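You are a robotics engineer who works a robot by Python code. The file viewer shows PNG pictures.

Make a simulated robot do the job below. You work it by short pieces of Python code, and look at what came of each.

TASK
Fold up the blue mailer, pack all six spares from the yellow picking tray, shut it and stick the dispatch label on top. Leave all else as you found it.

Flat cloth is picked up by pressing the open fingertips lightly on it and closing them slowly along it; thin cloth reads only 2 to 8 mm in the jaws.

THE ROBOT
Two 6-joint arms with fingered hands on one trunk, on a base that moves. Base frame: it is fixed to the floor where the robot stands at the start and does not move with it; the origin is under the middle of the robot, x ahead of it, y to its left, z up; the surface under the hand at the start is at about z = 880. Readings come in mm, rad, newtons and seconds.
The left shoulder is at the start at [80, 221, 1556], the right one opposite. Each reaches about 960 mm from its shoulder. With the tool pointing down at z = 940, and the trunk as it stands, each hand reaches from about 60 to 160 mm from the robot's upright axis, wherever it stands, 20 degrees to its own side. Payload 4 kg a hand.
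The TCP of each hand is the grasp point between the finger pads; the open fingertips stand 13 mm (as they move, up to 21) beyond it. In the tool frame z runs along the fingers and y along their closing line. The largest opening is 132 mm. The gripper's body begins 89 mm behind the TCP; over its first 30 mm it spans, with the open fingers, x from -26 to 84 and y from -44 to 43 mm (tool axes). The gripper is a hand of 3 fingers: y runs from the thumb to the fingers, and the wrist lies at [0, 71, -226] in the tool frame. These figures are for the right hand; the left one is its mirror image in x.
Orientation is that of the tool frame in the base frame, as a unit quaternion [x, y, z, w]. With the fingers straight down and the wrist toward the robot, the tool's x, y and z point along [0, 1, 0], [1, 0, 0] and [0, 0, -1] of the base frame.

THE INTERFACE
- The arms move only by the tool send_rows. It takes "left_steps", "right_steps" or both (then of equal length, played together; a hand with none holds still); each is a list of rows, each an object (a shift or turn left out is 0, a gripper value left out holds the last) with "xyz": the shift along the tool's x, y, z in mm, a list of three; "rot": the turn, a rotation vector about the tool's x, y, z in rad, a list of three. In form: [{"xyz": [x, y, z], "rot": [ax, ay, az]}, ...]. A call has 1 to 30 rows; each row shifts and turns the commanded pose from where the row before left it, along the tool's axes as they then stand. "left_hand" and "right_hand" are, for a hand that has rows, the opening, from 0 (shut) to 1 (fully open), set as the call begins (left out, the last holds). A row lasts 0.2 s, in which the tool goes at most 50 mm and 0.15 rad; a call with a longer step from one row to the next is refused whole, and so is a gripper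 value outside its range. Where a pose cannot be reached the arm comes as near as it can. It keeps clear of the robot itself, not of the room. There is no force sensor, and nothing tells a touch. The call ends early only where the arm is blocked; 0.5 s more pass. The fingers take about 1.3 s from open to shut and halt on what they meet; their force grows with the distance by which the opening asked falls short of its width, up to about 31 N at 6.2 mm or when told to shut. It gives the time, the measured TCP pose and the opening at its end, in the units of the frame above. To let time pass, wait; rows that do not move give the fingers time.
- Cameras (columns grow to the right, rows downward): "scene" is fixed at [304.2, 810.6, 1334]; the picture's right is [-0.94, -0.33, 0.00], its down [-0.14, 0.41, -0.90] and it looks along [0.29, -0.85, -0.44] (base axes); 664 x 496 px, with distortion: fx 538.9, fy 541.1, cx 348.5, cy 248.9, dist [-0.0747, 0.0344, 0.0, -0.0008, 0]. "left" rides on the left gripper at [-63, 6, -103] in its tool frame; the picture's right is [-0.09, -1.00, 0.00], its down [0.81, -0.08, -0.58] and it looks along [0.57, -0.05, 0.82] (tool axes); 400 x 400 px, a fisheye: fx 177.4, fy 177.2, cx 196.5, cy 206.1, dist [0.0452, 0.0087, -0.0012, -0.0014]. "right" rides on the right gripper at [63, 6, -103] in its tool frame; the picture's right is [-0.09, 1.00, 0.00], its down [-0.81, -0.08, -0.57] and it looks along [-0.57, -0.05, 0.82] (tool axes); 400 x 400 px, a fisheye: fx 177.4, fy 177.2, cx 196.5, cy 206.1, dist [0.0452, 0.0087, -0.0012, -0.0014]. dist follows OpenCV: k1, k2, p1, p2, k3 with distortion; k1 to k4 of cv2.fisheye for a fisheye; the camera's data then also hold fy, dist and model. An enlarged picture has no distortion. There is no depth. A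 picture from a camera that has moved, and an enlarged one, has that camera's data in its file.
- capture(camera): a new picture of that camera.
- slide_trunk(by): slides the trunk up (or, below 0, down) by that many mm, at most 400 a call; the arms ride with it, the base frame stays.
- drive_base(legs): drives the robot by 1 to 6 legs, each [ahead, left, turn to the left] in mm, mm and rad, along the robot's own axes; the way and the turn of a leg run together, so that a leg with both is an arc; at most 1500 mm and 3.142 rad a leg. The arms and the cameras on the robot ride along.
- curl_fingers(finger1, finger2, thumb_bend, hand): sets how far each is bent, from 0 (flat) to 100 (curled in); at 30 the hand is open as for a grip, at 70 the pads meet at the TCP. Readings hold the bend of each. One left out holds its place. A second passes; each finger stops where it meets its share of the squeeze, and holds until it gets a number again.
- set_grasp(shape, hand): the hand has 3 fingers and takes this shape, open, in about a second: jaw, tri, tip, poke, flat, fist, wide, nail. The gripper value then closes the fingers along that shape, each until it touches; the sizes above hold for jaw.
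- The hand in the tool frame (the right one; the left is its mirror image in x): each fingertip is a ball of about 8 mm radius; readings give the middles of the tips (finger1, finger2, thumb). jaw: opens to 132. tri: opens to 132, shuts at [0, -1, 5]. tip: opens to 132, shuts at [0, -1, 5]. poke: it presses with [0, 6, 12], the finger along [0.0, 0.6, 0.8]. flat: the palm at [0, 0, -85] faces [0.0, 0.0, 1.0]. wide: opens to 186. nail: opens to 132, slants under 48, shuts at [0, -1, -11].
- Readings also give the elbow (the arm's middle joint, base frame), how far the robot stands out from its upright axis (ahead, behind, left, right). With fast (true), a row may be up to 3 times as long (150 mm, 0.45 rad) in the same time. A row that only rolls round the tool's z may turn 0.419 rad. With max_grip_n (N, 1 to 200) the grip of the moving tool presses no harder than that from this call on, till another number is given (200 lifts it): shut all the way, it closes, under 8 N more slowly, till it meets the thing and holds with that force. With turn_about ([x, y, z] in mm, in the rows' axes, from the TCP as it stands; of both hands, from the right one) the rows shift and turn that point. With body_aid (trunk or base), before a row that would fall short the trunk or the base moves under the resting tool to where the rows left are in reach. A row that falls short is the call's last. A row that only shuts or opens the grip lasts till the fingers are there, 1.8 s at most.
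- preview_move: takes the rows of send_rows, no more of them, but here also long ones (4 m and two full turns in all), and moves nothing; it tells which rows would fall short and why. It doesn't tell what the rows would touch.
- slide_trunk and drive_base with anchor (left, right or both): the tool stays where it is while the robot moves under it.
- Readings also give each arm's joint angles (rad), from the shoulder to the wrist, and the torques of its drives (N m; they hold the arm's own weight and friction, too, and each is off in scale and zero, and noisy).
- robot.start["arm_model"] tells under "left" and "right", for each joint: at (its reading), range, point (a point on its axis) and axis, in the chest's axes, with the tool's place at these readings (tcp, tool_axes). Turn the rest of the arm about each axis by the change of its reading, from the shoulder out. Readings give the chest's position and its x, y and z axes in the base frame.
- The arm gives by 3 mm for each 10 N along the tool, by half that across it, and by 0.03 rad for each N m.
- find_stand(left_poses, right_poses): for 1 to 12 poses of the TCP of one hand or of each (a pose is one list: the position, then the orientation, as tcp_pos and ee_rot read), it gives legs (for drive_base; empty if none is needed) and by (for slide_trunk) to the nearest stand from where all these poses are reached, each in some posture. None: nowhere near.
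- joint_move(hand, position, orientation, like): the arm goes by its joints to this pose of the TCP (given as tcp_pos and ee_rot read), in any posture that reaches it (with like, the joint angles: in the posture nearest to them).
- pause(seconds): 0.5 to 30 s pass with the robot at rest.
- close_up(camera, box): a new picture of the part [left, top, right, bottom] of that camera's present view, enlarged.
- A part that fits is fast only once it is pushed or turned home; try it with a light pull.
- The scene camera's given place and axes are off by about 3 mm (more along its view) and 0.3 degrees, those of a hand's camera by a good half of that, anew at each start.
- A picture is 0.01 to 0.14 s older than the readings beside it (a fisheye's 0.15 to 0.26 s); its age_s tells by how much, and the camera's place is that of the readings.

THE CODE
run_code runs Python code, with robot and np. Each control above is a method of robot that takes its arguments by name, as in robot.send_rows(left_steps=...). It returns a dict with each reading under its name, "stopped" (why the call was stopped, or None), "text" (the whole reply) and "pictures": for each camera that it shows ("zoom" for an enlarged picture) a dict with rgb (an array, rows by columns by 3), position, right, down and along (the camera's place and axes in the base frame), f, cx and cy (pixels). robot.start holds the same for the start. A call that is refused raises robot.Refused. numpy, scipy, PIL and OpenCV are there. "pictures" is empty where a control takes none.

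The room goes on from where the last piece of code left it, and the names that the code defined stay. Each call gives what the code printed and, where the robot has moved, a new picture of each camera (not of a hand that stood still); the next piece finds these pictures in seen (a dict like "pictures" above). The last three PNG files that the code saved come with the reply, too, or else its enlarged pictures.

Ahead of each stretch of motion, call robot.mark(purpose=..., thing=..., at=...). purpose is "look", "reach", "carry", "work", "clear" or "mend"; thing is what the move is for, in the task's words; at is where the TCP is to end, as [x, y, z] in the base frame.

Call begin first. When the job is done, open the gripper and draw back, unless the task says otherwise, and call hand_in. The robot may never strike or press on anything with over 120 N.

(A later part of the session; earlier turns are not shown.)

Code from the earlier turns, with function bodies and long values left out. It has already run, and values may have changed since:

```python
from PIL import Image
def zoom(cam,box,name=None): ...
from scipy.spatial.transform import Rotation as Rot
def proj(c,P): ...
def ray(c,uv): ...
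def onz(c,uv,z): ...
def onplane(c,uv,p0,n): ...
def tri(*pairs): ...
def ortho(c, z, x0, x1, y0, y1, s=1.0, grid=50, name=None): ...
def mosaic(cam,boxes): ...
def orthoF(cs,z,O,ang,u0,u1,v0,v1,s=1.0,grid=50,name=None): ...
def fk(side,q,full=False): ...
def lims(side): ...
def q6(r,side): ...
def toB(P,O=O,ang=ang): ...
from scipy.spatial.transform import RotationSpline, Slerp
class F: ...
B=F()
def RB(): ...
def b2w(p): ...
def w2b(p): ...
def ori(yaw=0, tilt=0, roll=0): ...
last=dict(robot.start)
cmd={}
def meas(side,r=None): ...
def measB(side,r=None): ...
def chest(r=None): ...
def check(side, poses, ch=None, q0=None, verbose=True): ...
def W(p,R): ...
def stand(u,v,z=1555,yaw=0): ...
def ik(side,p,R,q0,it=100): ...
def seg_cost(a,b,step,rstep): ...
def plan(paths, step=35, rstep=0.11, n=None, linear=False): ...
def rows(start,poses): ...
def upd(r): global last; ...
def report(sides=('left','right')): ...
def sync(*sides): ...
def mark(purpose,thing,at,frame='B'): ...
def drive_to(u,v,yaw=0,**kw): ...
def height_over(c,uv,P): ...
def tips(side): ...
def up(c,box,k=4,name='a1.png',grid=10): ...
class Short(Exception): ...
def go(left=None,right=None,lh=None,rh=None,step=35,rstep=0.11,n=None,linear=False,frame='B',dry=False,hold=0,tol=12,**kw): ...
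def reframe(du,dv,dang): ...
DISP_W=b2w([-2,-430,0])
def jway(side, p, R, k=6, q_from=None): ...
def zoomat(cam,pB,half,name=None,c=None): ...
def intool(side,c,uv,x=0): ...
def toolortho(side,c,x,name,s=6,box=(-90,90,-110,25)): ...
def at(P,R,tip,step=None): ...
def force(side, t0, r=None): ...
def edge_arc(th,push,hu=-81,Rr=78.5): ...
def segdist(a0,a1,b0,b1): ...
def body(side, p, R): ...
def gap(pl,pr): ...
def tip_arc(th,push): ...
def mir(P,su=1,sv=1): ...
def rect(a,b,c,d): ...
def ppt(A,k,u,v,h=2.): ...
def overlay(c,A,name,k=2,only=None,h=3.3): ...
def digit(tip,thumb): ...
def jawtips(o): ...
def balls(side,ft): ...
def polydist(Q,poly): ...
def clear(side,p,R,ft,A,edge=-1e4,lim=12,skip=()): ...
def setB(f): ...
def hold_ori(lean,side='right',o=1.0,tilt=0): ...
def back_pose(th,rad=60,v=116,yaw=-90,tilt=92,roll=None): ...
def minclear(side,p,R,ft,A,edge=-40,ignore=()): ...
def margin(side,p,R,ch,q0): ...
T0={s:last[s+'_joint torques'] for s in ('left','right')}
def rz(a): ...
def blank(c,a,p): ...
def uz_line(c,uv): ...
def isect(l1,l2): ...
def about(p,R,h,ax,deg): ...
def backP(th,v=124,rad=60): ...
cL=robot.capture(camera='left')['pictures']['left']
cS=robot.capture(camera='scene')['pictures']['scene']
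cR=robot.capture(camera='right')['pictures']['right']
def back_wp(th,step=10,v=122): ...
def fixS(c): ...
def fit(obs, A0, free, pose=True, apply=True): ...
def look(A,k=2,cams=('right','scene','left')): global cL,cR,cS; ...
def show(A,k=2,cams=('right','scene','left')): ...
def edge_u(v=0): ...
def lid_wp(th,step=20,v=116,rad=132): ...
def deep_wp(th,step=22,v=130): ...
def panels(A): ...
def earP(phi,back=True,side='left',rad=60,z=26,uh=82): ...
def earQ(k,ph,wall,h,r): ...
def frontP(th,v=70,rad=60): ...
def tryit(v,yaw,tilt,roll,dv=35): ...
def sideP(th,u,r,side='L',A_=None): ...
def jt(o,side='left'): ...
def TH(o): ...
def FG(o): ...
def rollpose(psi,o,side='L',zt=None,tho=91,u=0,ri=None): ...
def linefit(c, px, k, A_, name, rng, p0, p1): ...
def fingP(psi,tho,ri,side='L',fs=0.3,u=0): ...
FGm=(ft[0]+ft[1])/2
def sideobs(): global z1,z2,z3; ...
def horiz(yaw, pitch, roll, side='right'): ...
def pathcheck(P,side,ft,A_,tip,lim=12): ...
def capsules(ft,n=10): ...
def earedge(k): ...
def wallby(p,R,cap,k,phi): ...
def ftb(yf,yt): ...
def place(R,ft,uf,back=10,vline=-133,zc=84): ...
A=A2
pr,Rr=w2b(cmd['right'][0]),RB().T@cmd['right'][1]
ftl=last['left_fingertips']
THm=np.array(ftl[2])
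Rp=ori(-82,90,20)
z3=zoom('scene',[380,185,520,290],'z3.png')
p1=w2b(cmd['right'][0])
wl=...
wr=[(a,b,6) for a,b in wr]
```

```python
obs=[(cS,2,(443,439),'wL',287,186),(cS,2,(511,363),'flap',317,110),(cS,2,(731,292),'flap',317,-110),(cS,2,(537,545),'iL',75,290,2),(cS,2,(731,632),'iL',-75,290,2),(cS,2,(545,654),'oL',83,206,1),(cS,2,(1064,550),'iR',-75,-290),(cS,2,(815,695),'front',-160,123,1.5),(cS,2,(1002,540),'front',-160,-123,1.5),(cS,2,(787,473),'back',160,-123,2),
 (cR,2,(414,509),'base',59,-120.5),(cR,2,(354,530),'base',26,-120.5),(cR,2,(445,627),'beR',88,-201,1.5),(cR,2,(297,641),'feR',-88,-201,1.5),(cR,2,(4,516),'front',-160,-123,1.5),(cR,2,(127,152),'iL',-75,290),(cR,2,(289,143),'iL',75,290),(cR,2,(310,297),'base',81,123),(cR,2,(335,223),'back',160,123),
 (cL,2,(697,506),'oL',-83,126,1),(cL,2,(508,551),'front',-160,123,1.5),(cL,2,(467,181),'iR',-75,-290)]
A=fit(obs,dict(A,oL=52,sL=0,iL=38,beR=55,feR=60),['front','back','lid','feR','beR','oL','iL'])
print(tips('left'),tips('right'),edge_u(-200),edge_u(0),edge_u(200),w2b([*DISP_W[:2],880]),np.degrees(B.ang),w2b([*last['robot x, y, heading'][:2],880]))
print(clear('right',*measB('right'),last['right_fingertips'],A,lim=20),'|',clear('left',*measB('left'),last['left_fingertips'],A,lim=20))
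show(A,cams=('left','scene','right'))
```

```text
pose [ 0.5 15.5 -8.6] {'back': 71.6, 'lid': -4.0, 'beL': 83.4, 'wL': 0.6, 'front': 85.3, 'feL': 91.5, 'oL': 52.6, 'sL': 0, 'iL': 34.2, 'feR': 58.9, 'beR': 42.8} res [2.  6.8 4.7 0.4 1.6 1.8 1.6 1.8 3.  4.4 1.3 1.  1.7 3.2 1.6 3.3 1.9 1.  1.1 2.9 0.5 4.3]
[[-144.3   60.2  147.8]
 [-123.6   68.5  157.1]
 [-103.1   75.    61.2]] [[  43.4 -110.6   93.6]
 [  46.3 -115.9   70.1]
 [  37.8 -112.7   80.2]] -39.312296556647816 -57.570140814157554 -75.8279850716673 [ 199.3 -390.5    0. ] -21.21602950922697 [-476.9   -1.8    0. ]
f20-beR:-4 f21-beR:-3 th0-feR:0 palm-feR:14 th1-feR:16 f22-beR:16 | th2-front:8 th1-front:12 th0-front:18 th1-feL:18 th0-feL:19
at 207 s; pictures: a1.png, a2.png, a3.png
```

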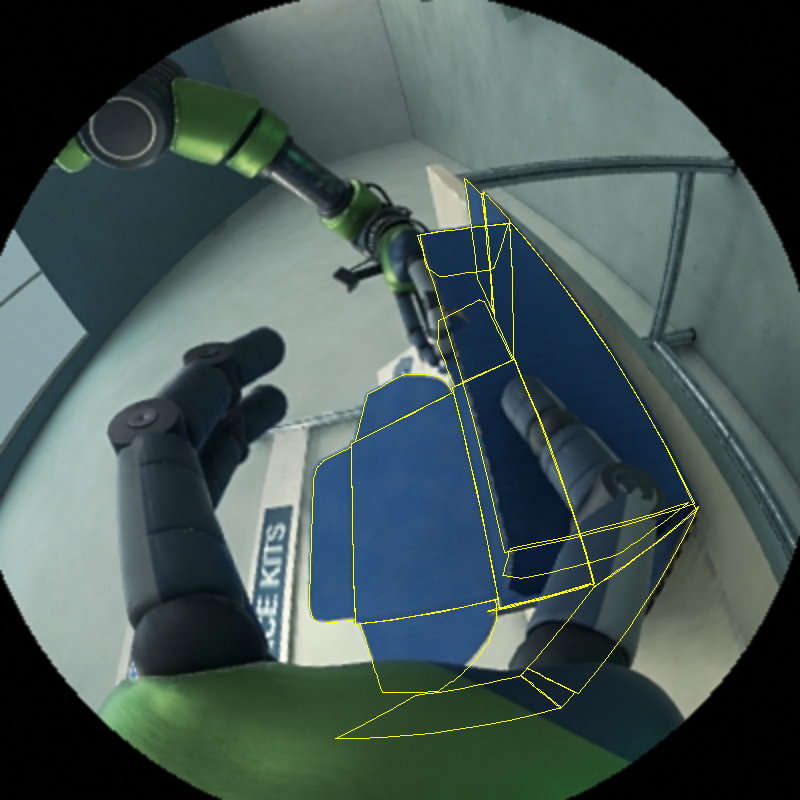

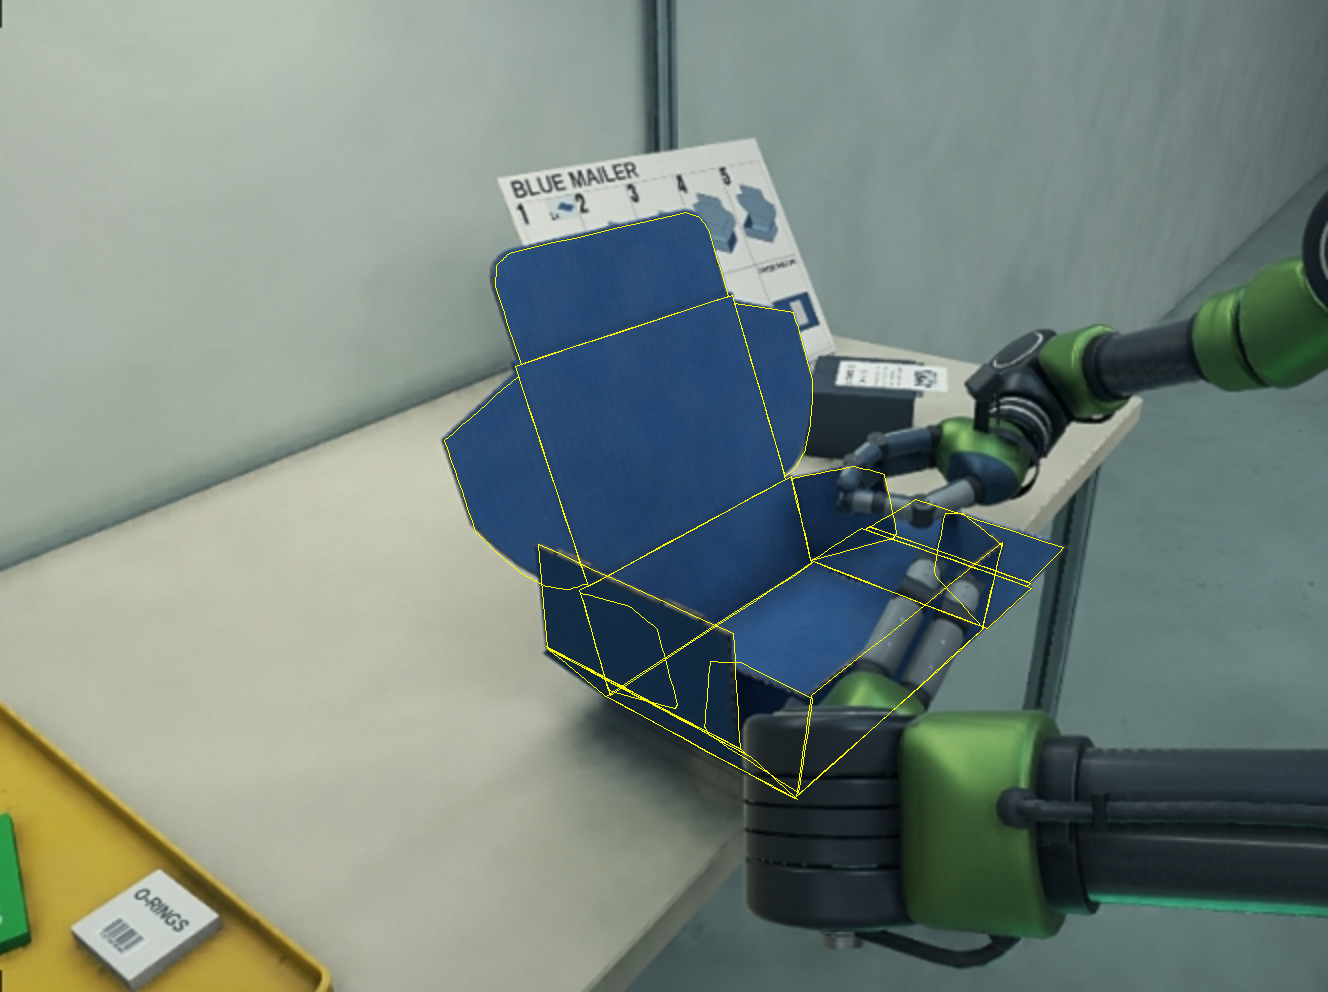

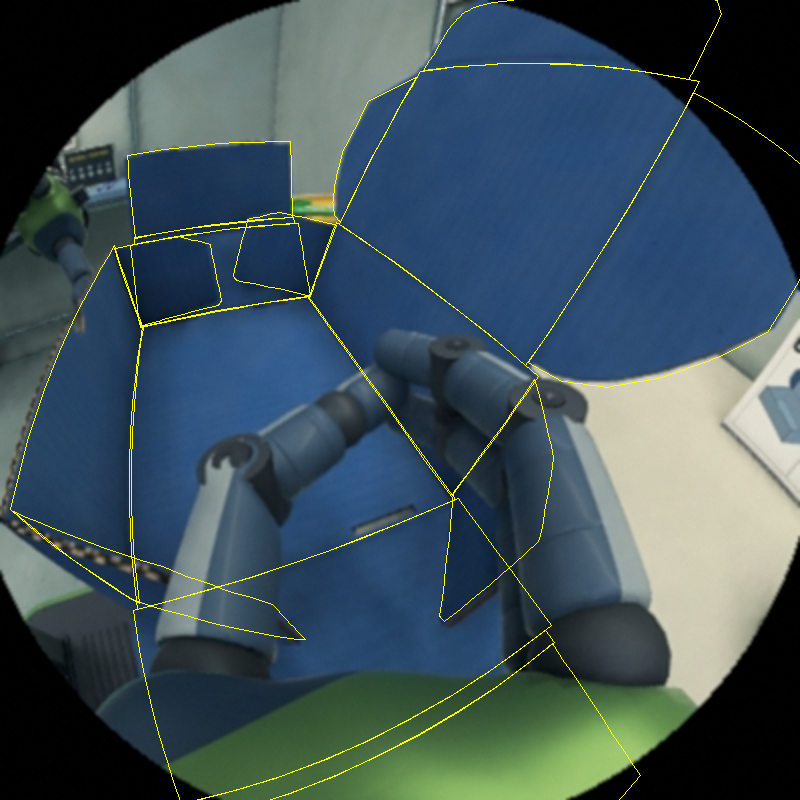

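```python
def splitpsi(psi):
    sp=max(0,(psi-40)*0.55) if psi<=120 else 44+(psi-120)*46/60
    return sp,psi-sp
def hookpose(psi,o,tho,rt,side='L'):
    s=1 if side=='L' else -1;sp,ii=splitpsi(psi)
    Aa={'o'+side:tho,'s'+side:sp,'i'+side:ii}
    T=ppt(Aa,'o'+side,0,s*(126+rt),-7.5);J=digit(jt(o)[0],0);J[:,0]=0
    Cs=np.vstack([np.linspace(J[3],J[2],24),np.linspace(J[2],J[1],34),np.linspace(J[1],J[0],49)])
    Pn=np.array([ppt(Aa,'i'+side,0,s*(213+r),1.) for r in np.linspace(0,77,78)])
    for tilt in np.arange(110,-20,-0.5):
        p,R=at(T,ori(-90*s,tilt,0),TH(o));C=p+Cs@R.T
        D=np.linalg.norm(C[:,None]-Pn[None],axis=2)
        if D.min()<8.5:
            i,j=np.unravel_index(D.argmin(),D.shape);n=(Pn[j]-C[i]);n/=np.linalg.norm(n)
            h=ppt(Aa,'i'+side,0,s*213);cr=lambda a:(a[1]*n[2]-a[2]*n[1])*s
            return dict(tilt=tilt,T=T,ell=i,ri=j,n=n[1:].round(2),lev_i=round(cr(Pn[j]-h)),lev_o=round(cr(Pn[j]-[0,126*s,2])),A=Aa,tip=Pn[-1][1:].round())
for psi,os_,rt in ((36,(1,.9),45),(50,(1,.9,.8),45),(65,(.9,.8,.7),45),(80,(.9,.8,.7),42),(95,(.8,.7,.6),38),(110,(.7,.6,.5),35),(125,(.6,.5,.4),32),(140,(.45,.35),30)):
    for o in os_:
        h=hookpose(psi,o,80,rt)
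        print(psi,o,{k:v for k,v in h.items() if k not in ('A','T')} if h else None)
```

```text
36 1 None
36 0.9 None
50 1 None
50 0.9 None
50 0.8 {'tilt': np.float64(65.0), 'ell': np.int64(0), 'ri': np.int64(77), 'n': array([ 0.2, -1. ]), 'lev_i': 39, 'lev_o': 11, 'tip': array([ 92., 147.])}
65 0.9 None
65 0.8 None
65 0.7 {'tilt': np.float64(58.0), 'ell': np.int64(0), 'ri': np.int64(73), 'n': array([-0.5, -0.8]), 'lev_i': 73, 'lev_o': 107, 'tip': array([ 77., 133.])}
80 0.9 None
80 0.8 None
80 0.7 {'tilt': np.float64(48.0), 'ell': np.int64(0), 'ri': np.int64(77), 'n': array([-0.3, -1. ]), 'lev_i': 77, 'lev_o': 89, 'tip': array([ 66., 115.])}
95 0.8 None
95 0.7 None
95 0.6 {'tilt': np.float64(42.5), 'ell': np.int64(0), 'ri': np.int64(68), 'n': array([-0.1, -1. ]), 'lev_i': 68, 'lev_o': 62, 'tip': array([61., 95.])}
110 0.7 None
110 0.6 {'tilt': np.float64(30.0), 'ell': np.int64(0), 'ri': np.int64(77), 'n': array([ 0.4, -0.9]), 'lev_i': 75, 'lev_o': 34, 'tip': array([61., 75.])}
110 0.5 {'tilt': np.float64(38.5), 'ell': np.int64(0), 'ri': np.int64(60), 'n': array([ 0.2, -1. ]), 'lev_i': 60, 'lev_o': 34, 'tip': array([61., 75.])}
125 0.6 None
125 0.5 {'tilt': np.float64(22.5), 'ell': np.int64(0), 'ri': np.int64(75), 'n': array([ 0.4, -0.9]), 'lev_i': 75, 'lev_o': 30, 'tip': array([65., 55.])}
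125 0.4 {'tilt': np.float64(36.5), 'ell': np.int64(0), 'ri': np.int64(52), 'n': array([ 0.5, -0.9]), 'lev_i': 52, 'lev_o': 4, 'tip': array([65., 55.])}
140 0.45 None
140 0.35 {'tilt': np.float64(89.0), 'ell': np.int64(0), 'ri': np.int64(0), 'n': array([-0.5, -0.8]), 'lev_i': 1, 'lev_o': 39, 'tip': array([75., 37.])}
at 207 s; pictures: none, as the robot has not moved
```

```python
A.update(sL=17,iL=17)
def fingP(psi,tho,ri,side='L',u=0):
    s=1 if side=='L' else -1
    Aa={'o'+side:tho,'s'+side:psi/2,'i'+side:psi/2}
    return ppt(Aa,'i'+side,u,s*(213+ri),-7.),Aa
print(fingP(34,52.6,64)[0])
Rk=ori(90,16,0);ftk=last['right_fingertips']
low=min(ftk,key=lambda t:(Rk@t)[2]);print([(Rk@t).round(1) for t in ftk])
p0,R0_=measB('right')
wr=[(p0+[0,0,38],R0_,15),(np.array([15,-85,125.]),Slerp([0,1],Rot.from_matrix([R0_,Rk]))(0.55).as_matrix()),(np.array([0,-50,70.]),Rk,30),at([0,-48,18],Rk,low,22),at([0,-48,0.5],Rk,low,8)]
wl=[at([-125,120,62],Rp,THm,25),at([-122,215,62],ori(-86,84,14),THm),at([-55,255,55],ori(-90,75,4),THm),at([0,212,134],ori(-90,70,0),FGm,25),at([0,199,133],ori(-90,70,0),FGm,10)]
A3=dict(A,front=75,feR=72,beR=70)
P=go(left=wl,right=wr,dry=True,rstep=0.13)
pathcheck(P,'left',ftl,A3,FGm,lim=18)
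pathcheck(P,'right',ftk,A3,np.zeros(3),lim=18)
```

```text
[  0.  189.8 135.5]
[array([-12.3,   6.4,  -3.2]), array([12. ,  6.2, -3.1]), array([ 0.4, -0.9, -2.4])]
left margin 0.27 (joint 4, row 16) err 0.000 maxstep 0.11 end [0.33, 0.23, 1.19, 0.48, -1.64, -2.0]
right margin -0.09 (joint 4, row 10) err 0.000 maxstep 0.10 end [-0.32, 0.14, 1.33, -0.38, -1.64, -1.16]
rows 23 right hand would fall short: row 5, 6, 7, 8, 9, 10, 11, 12 (row 5: joint 5 at its end (1 is at the shoulder); short by 4.0 mm and 0.122 rad; another posture of the arm reaches the last pose; with body_aid the robot looks for a place from which the rows are in reach)
left fingertips at the last pose, as now bent (base frame): [[509.0, 350.0, 1012.0], [532.0, 341.0, 1014.0], [533.0, 378.0, 923.0]]
right fingertips at the last pose, as now bent (base frame): [[431.0, 116.0, 881.0], [454.0, 108.0, 883.0], [440.0, 105.0, 883.0]]
0 [-144.   86.  153.] th2-front:6 th1-front:10 th1-feL:11 th2-feL:12 221
1 [-153.  104.  153.] th2-front:14 th2-feL:16 240
2 [-159.  119.  154.]  256
3 [-162.  131.  154.]  271
4 [-163.  144.  155.]  284
5 [-164.  157.  155.]  297
6 [-162.  169.  155.]  307
7 [-160.  180.  156.]  316
8 [-156.  189.  156.]  323
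9 [-152.  197.  156.]  324
10 [-146.  202.  156.]  316
11 [-139.  204.  156.]  306
12 [-130.  207.  156.]  293
13 [-119.  211.  155.]  280
14 [-108.  215.  154.]  268
15 [-95. 219. 153.]  257
16 [-81. 223. 151.]  249
17 [-66. 228. 149.]  246
18 [-45. 229. 145.]  244
19 [-14. 220. 138.]  230
20 [  1. 211. 134.]  216
21 [  2. 204. 133.] f12-iL:13 f22-iL:13 207
22 [ -0. 199. 133.] f12-iL:8 f22-iL:8 200
0 [  40. -115.   99.] f21-beR:-3 f22-beR:-2 th0-feR:9 th1-feR:13 f20-beR:17 221
1 [  39. -115.  115.] f21-beR:13 f22-beR:13 240
2 [  38. -115.  120.]  256
3 [  36. -114.  121.]  271
4 [  34. -112.  122.]  284
5 [  31. -109.  123.]  297
6 [  28. -105.  124.]  307
7 [  24. -100.  124.]  316
8 [ 21. -96. 125.]  323
9 [ 18. -91. 125.]  324
10 [ 16. -86. 125.]  316
11 [ 13. -82. 124.]  306
12 [ 11. -76. 121.]  293
13 [  8. -69. 115.]  280
14 [  5. -63. 107.]  268
15 [  3. -57.  97.]  257
16 [  1. -52.  86.]  249
17 [  0. -50.  74.]  246
18 [  2. -51.  59.]  244
19 [  9. -53.  35.]  230
20 [ 12. -54.  19.] f12-base:4 f22-base:4 th2-base:5 f12-table:7 f22-table:7 th2-table:8 216
21 [ 12. -54.   9.] f12-base:-6 f22-base:-5 th2-base:-5 f12-table:-3 f22-table:-2 th2-table:-2 207
22 [ 12. -54.   4.] f12-base:-8 f22-base:-8 th2-base:-8 f12-table:-8 f22-table:-8 th2-table:-7 200
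at 207 s; pictures: scene
```

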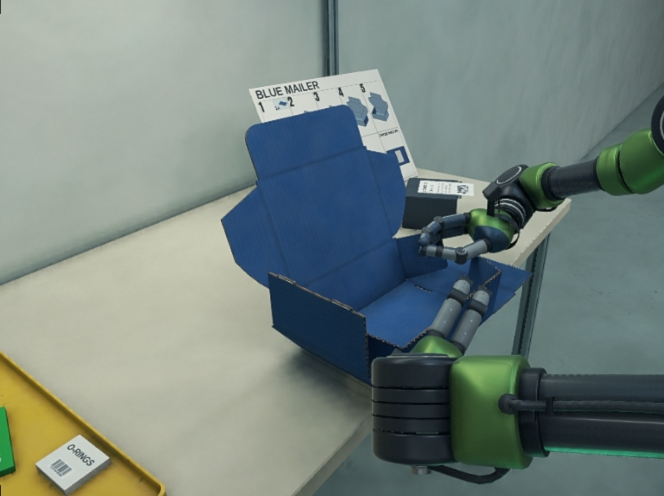

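```python
def jori(side,p1,R1,fs,q0=None):
    # orientations (B frame) met on a straight joint path to the pose
    q0=q6(last,side) if q0 is None else q0;cp,C=chest();m,q1=margin(side,p1,R1,chest(),q0)
    return [RB().T@C@fk(side,q0+(q1-q0)*f)[1] for f in fs]
pk=np.array([0,-50,0.5+3.2])
Ra,Rb_=jori('right',np.array([0,-50,70.]),Rk,(0.33,0.66))
wr=[(p0+[0,0,38],R0_,15),(np.array([25,-95,125.]),Ra),(np.array([8,-65,115.]),Rb_),(np.array([0,-50,50.]),Rk,30),(pk+[0,0,16],Rk,20),(pk,Rk,8)]
wl=[at([-125,120,62],Rp,THm,25),at([-122,215,62],ori(-86,84,14),THm),at([-55,255,55],ori(-90,75,4),THm),at([0,214,134],ori(-90,70,0),FGm,25),at([0,205,133],ori(-90,70,0),FGm,10),at([0,198,133],ori(-90,70,0),FGm,10)]
P=go(left=wl,right=wr,dry=True,rstep=0.13)
mr=[minclear('right',w2b(p),RB().T@R,ftk,A3) for p,R in P['right']];print(np.round(mr))
ml=[minclear('left',w2b(p),RB().T@R,ftl,A3) for p,R in P['left']];print(np.round(ml))
if min(mr[2:-4])>10 and min(ml)>4:
    mark('mend','mailer left side',wl[-1][0])
    go(left=wl,right=wr,rstep=0.13,tol=16)
    print(tips('right'),force('right',T0['right']),tips('left'))
    A=A3;look(A,cams=('left','scene','right'))
```

```text
left margin 0.28 (joint 4, row 12) err 0.000 maxstep 0.11 end [0.33, 0.23, 1.19, 0.48, -1.64, -2.0]
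right margin -0.11 (joint 4, row 9) err 0.000 maxstep 0.10 end [-0.34, 0.12, 1.36, -0.38, -1.66, -1.14]
rows 22 right hand would fall short: row 5, 6, 7, 8, 9, 10, 12, 14 (row 5: joint 5 at its end (1 is at the shoulder); short by 4.0 mm and 0.105 rad; another posture of the arm reaches the last pose; with body_aid the robot looks for a place from which the rows are in reach)
left fingertips at the last pose, as now bent (base frame): [[509.0, 348.0, 1012.0], [531.0, 340.0, 1014.0], [532.0, 377.0, 923.0]]
right fingertips at the last pose, as now bent (base frame): [[421.0, 125.0, 882.0], [444.0, 117.0, 883.0], [430.0, 114.0, 883.0]]
[-2. 12. 19. 23. 28. 34. 37. 39. 41. 43. 45. 47. 49. 51. 49. 46. 44. 43. 24.  5. -6. -8.]
[ 6. 13. 20. 31. 43. 43. 46. 48. 45. 34. 29. 32. 35. 38. 38. 36. 31. 25. 19. 14. 10.  7.]
left margin 0.28 (joint 4, row 12) err 0.000 maxstep 0.11 end [0.33, 0.23, 1.19, 0.48, -1.64, -2.0]
right margin -0.11 (joint 4, row 9) err 0.000 maxstep 0.10 end [-0.34, 0.12, 1.36, -0.38, -1.66, -1.14]
Traceback (most recent call last):
  File "code154", line 14, in <module>
    go(left=wl,right=wr,rstep=0.13,tol=16)
    ~~^^^^^^^^^^^^^^^^^^^^^^^^^^^^^^^^^^^^
  File "code17", line 17, in go
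    if 'would fall short' in pv: raise Short(pv)
                                 ^^^^^^^^^^^^^^^
Short: right hand would fall short: row 5, 6, 7, 8, 9, 10, 12, 14 (row 5: joint 5 at its end (1 is at the shoulder); short by 4.0 mm and 0.105 rad; another posture of the arm reaches the last pose; with body_aid the robot looks for a place from which the rows are in reach)
left fingertips at the last pose, as now bent (base frame): [[509.0, 348.0, 1012.0], [531.0, 340.0, 1014.0], [532.0, 377.0, 923.0]]
right fingertips at the last pose, as now bent (base frame): [[421.0, 125.0, 882.0], [444.0, 117.0, 883.0], [430.0, 114.0, 883.0]]
at 207 s; pictures: scene
```

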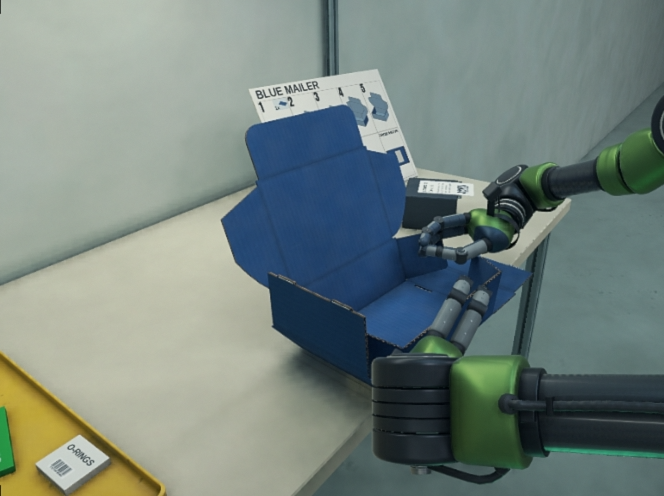

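```python
from scipy.optimize import minimize
def ease(side,p,R,want=0.2,q0=None):
    q0=q6(last,side) if q0 is None else q0;ch=chest()
    def f(x):
        m,_=margin(side,p,Rot.from_rotvec(x).as_matrix()@R,ch,q0);return x@x+60*max(0,want-m)**2
    x=minimize(f,np.zeros(3),method='Nelder-Mead',options=dict(xatol=3e-3,fatol=1e-4,initial_simplex=np.vstack([np.zeros(3),0.15*np.eye(3)]))).x
    return Rot.from_rotvec(x).as_matrix()@R
sl=Slerp([0,1],Rot.from_matrix([R0_,Rk]))
pa,pb_=np.array([28,-90,122.]),np.array([10,-62,108.])
Ra=ease('right',pa,sl(0.3).as_matrix(),0.16);Rb_=ease('right',pb_,sl(0.68).as_matrix(),0.18)
wr=[(p0+[0,0,36],R0_,15),(pa,Ra),(pb_,Rb_),(np.array([0,-50,50.]),Rk,30),(pk+[0,0,16],Rk,20),(pk,Rk,8)]
P=go(left=wl,right=wr,dry=True,rstep=0.13)
mr=[minclear('right',w2b(p),RB().T@R,ftk,A3) for p,R in P['right']];print(np.round(mr))
if min(mr[2:-4])>10:
    go(left=wl,right=wr,rstep=0.13,tol=16)
    print(tips('right'),force('right',T0['right']),tips('left'))
    A=A3;look(A,cams=('left','scene','right'))
```

```text
left margin 0.28 (joint 4, row 13) err 0.000 maxstep 0.11 end [0.33, 0.23, 1.19, 0.48, -1.64, -2.0]
right margin 0.05 (joint 4, row 2) err 0.000 maxstep 0.11 end [-0.34, 0.12, 1.36, -0.38, -1.66, -1.14]
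rows 23 every row is in reach
left fingertips at the last pose, as now bent (base frame): [[509.0, 349.0, 1012.0], [531.0, 341.0, 1014.0], [532.0, 377.0, 923.0]]
right fingertips at the last pose, as now bent (base frame): [[421.0, 125.0, 881.0], [444.0, 117.0, 883.0], [430.0, 114.0, 883.0]]
[-3. 11. 17. 23. 27. 28. 28. 30. 31. 33. 34. 36. 37. 39. 41. 41. 41. 42. 41. 23.  4. -6. -8.]
left margin 0.28 (joint 4, row 13) err 0.000 maxstep 0.11 end [0.33, 0.23, 1.19, 0.48, -1.64, -2.0]
right margin 0.05 (joint 4, row 2) err 0.000 maxstep 0.11 end [-0.34, 0.12, 1.36, -0.38, -1.66, -1.14]
rows 23
  left B [ -0.4 217.   90.5] err [-0.2 -1.7  0.6] rot [-0.2  0.2  0.1] grip 79.4 bend [46.0, 46.0, 46.0] t 212.8
  right B [ -0.7 -50.8  13.5] err [-0.7 -0.8  9.8] rot [ 0.1 -0.   0. ] grip 0.0 bend [72.0, 71.0, 71.0] t 212.8
[[-13.  -44.9  10.9]
 [ 11.3 -44.6  10.4]
 [ -0.9 -50.6  12.7]] [-3.  -3.3 30.6] [[-11.9 195.2 132.3]
 [ 12.1 196.7 134. ]
 [ -1.  230.1  42.4]]
at 213 s; pictures: scene, right, left, a1.png, a2.png, a3.png
```

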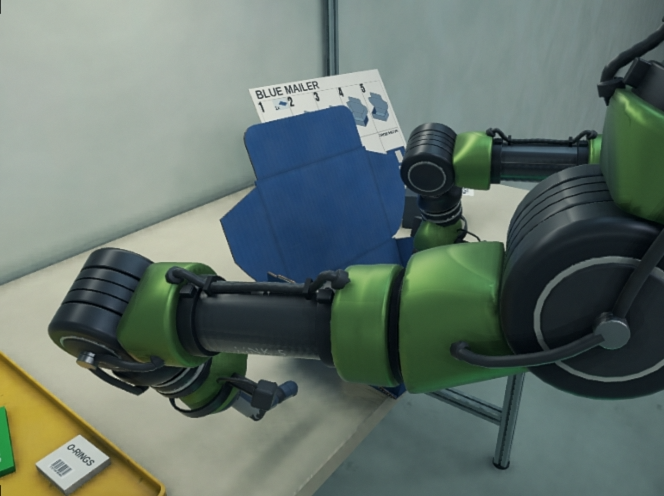

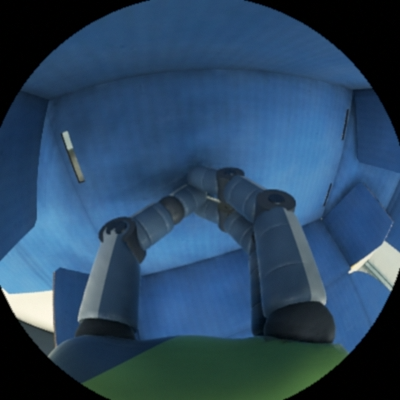

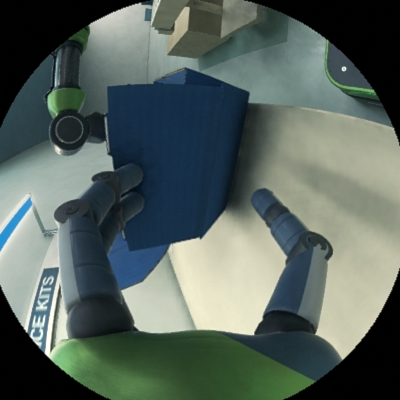

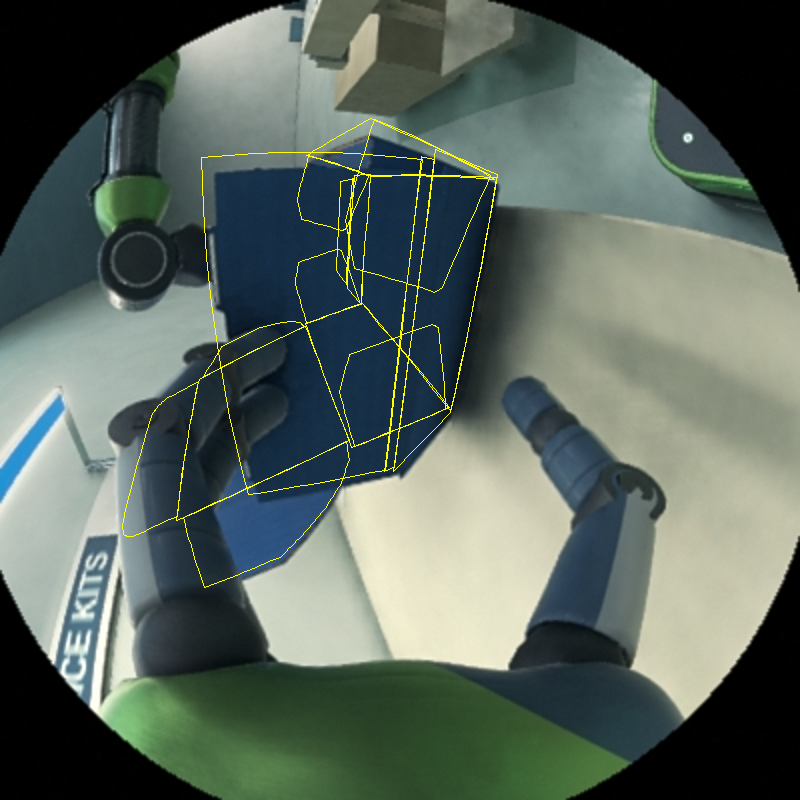

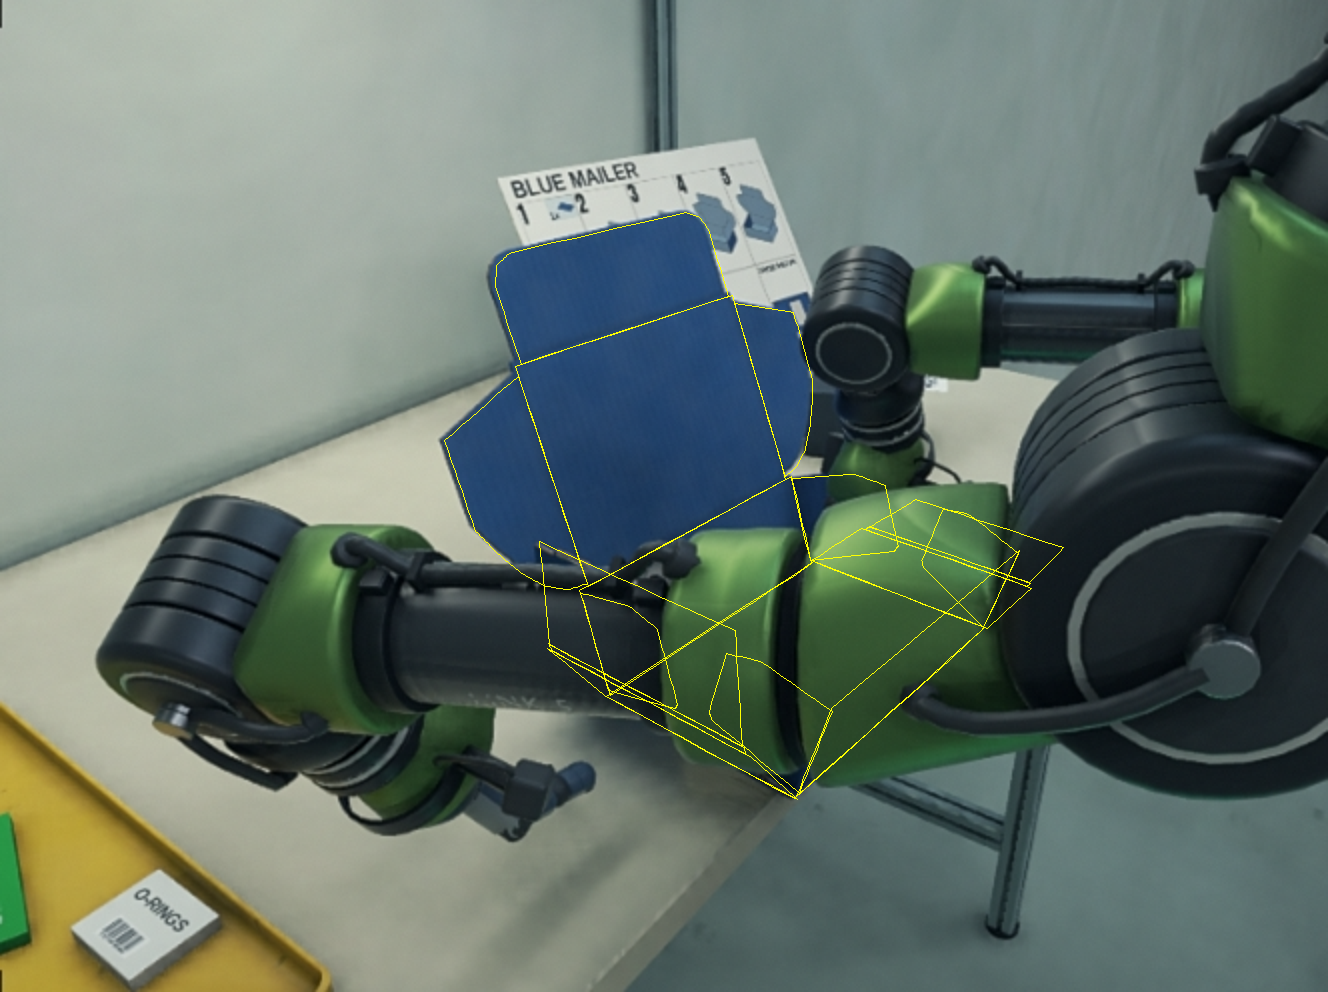

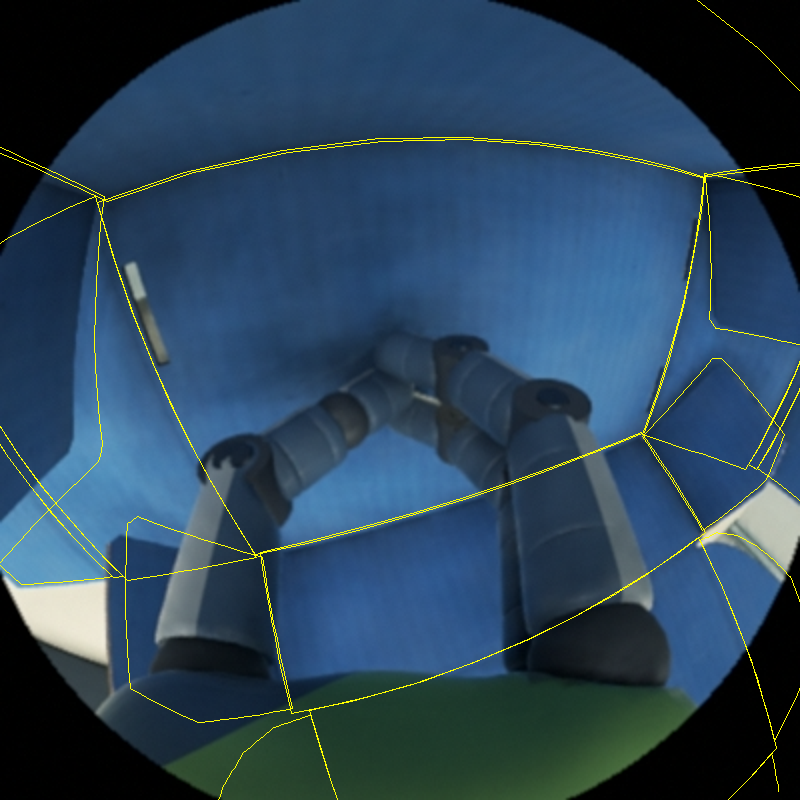

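```python
obs=[(cL,2,(215,172),'iL',-75,290,1),(cL,2,(259,501),'iL',75,290,1),(cL,2,(441,165),'oL',-83,206,1),(cL,2,(403,477),'oL',83,206,1),(cL,2,(499,183),'oL',-83,126,1),(cL,2,(372,136),'front',-160,123,1.5),
 (cR,2,(131,262),'base',-59,-120.5),(cR,2,(166,362),'base',-26,-120.5),(cR,2,(646,433),'base',81,123),(cR,2,(706,176),'base',-81,123),(cR,2,(698,545),'back',160,123,2),(cS,2,(441,439),'wL',287,186),(cR,2,(121,535),'beR',88,-201,3),(cR,2,(72,450),'feR',-84,-197,3)]
A=fit(obs,A,['front','back','oL','iL','beR','feR'])
R_,t_=panels(A)['iL'];print((tips('left')[:2].mean(0)-t_)@R_)
seq=((38,54,60,70),(48,64,59,66),(62,71,58,60),(78,75,56,53),(90,77,55,48))
w=[at(fingP(psi,tho,ri)[0],ori(-90,t,0),FGm) for psi,tho,ri,t in seq]
for s_,x in zip(seq,w): print(s_,fingP(*s_[:3])[0].round(),clear('left',*x,ftl,dict(A,**fingP(*s_[:3])[1])),gap(W(*x),cmd['right'])[0])
mark('work','mailer left side',w[-1][0])
go(left=w,step=16)
print(tips('left'),force('left',T0['left']))
A.update(fingP(90,77,55)[1]);look(A,cams=('right','scene','left'))
```

```text
pose [ 2.2 -1.7 -0.8] {'back': 69.8, 'lid': -4.0, 'beL': 83.4, 'wL': 0.6, 'front': 78.0, 'feL': 91.5, 'oL': 49.2, 'sL': 17, 'iL': 22.0, 'feR': 63.2, 'beR': 67.8} res [1.  1.3 3.6 1.4 0.7 2.7 2.2 0.9 7.5 5.1 3.7 0.9 0.9 4.8]
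[ -4.7 277.7 -12.5]
(38, 54, 60, 70) [  0. 182. 134.] f12-iL:-2 f22-iL:-1 179
(48, 64, 59, 66) [  0. 148. 139.] f12-iL:-2 f22-iL:-1 146
(62, 71, 58, 60) [  0. 118. 133.] f12-iL:-2 f22-iL:-1 121
(78, 75, 56, 53) [  0.  98. 119.] f12-iL:-2 f22-iL:-1 th2-oL:10 111
(90, 77, 55, 48) [  0.  89. 107.] f12-iL:-2 f22-iL:-1 th2-oL:11 105
left margin 0.37 (joint 4, row 2) err 0.000 maxstep 0.10 end [-0.04, 0.12, 1.47, 0.14, -1.6, -1.62]
rows 7
  left B [ -0.6 122.9  77.9] err [-0.4 -1.1  3.1] rot [ 0. -0.  0.] grip 81.1 bend [45.0, 44.0, 46.0] t 214.8
[[-12.6  85.8 110.8]
 [ 10.3  85.6 111.7]
 [ -1.  153.3  38.3]] [-1.2 -1.2  4. ]
at 215 s; pictures: scene, left, a1.png, a2.png, a3.png
```

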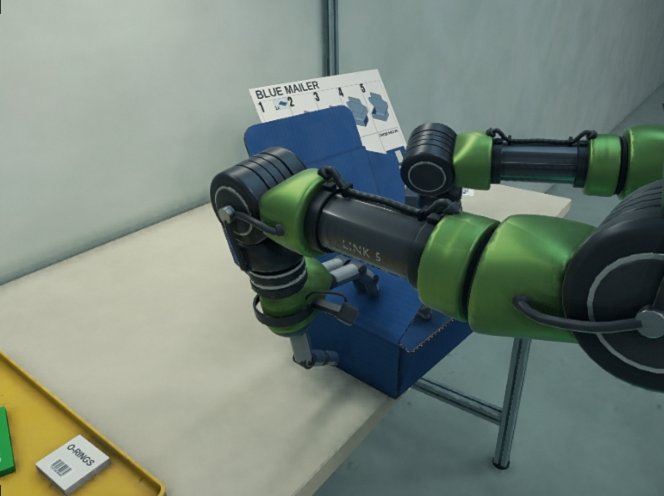

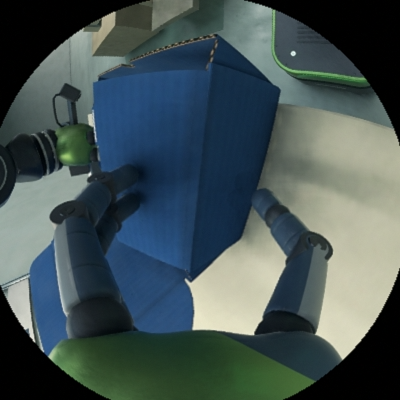

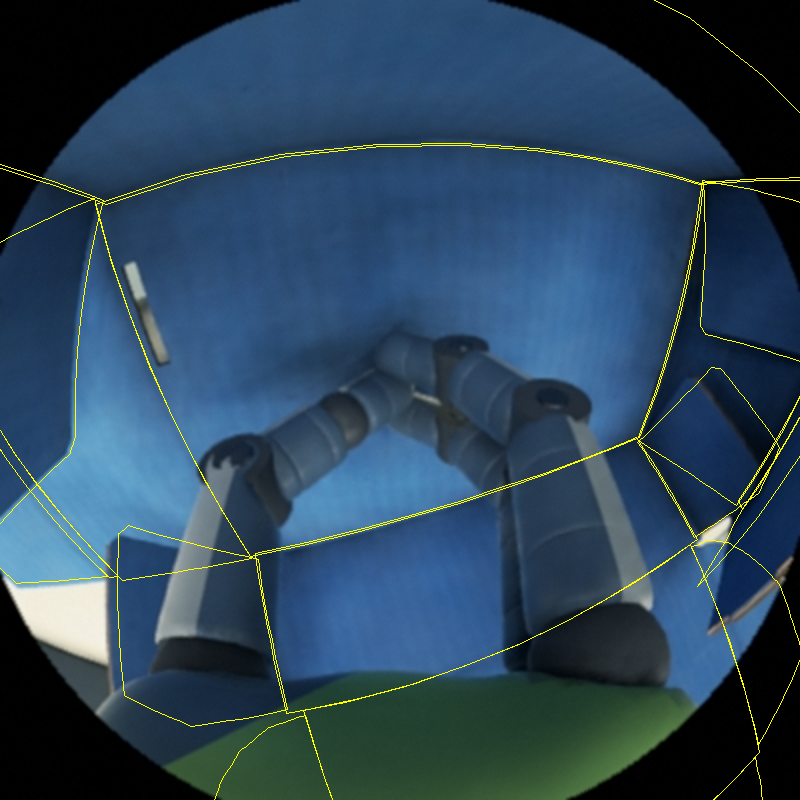

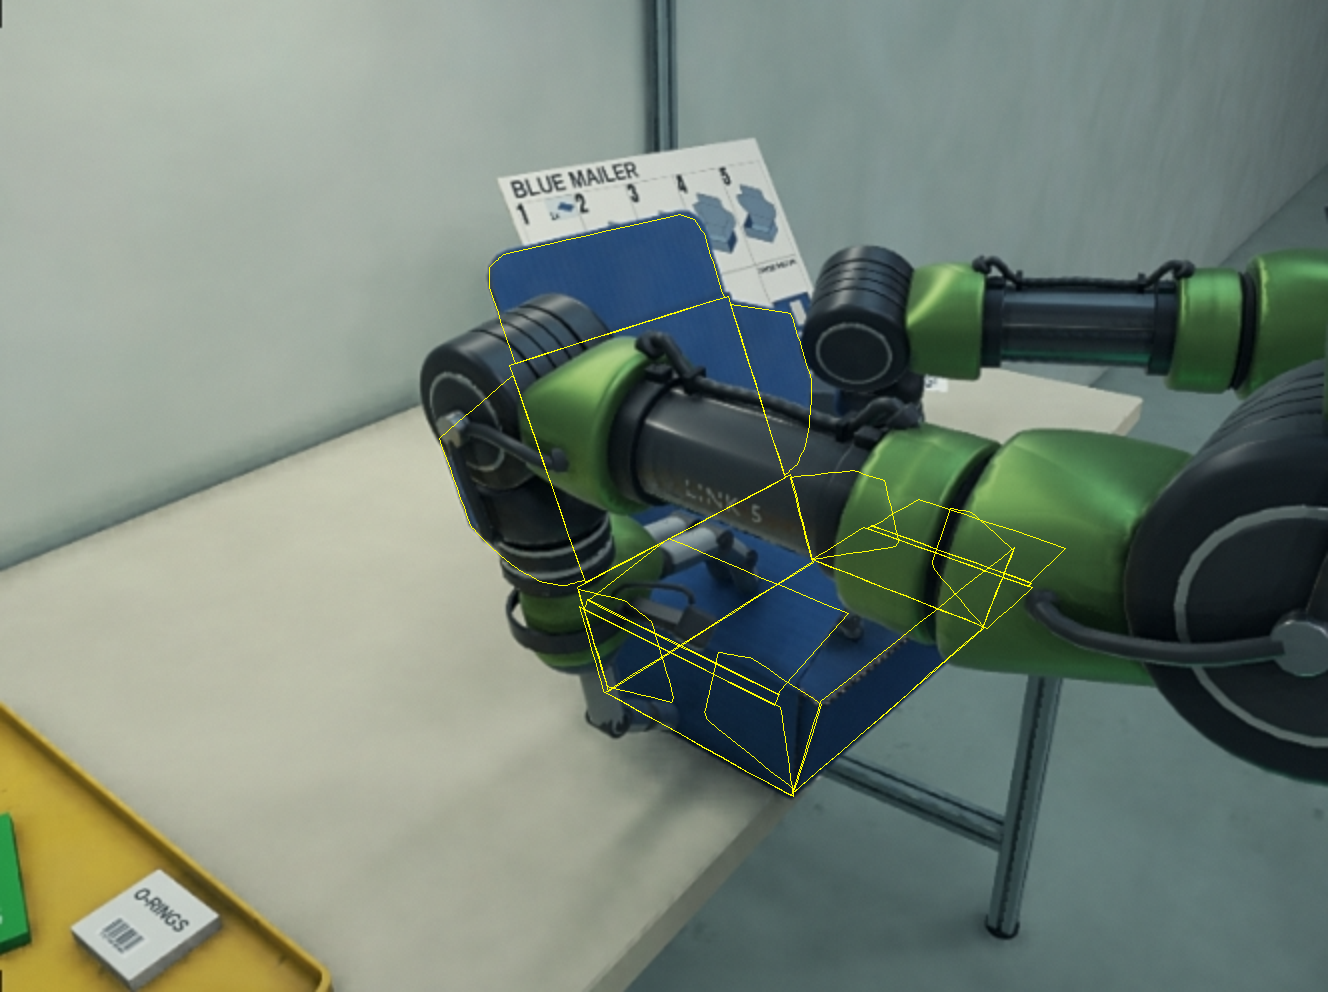

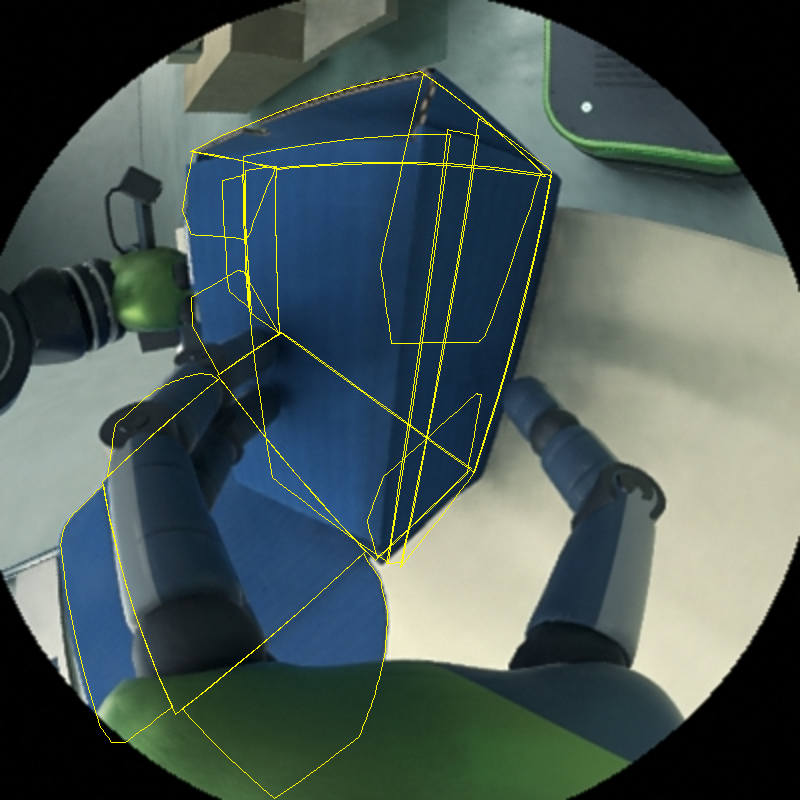

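```python
z1=zoom('right',[300,150,400,330],'z1.png');z2=zoom('left',[170,15,300,145],'z2.png');z3=zoom('scene',[290,270,450,400],'z3.png')
for z,n in ((z1,'z1.png'),(z2,'z2.png'),(z3,'z3.png')): Image.fromarray(np.clip((z['rgb']/255.)**0.65*255,0,255).astype(np.uint8)).resize((z['rgb'].shape[1]*2,z['rgb'].shape[0]*2),Image.BICUBIC).save(n)
```

```text
at 215 s; pictures: z1.png, z2.png, z3.png
```

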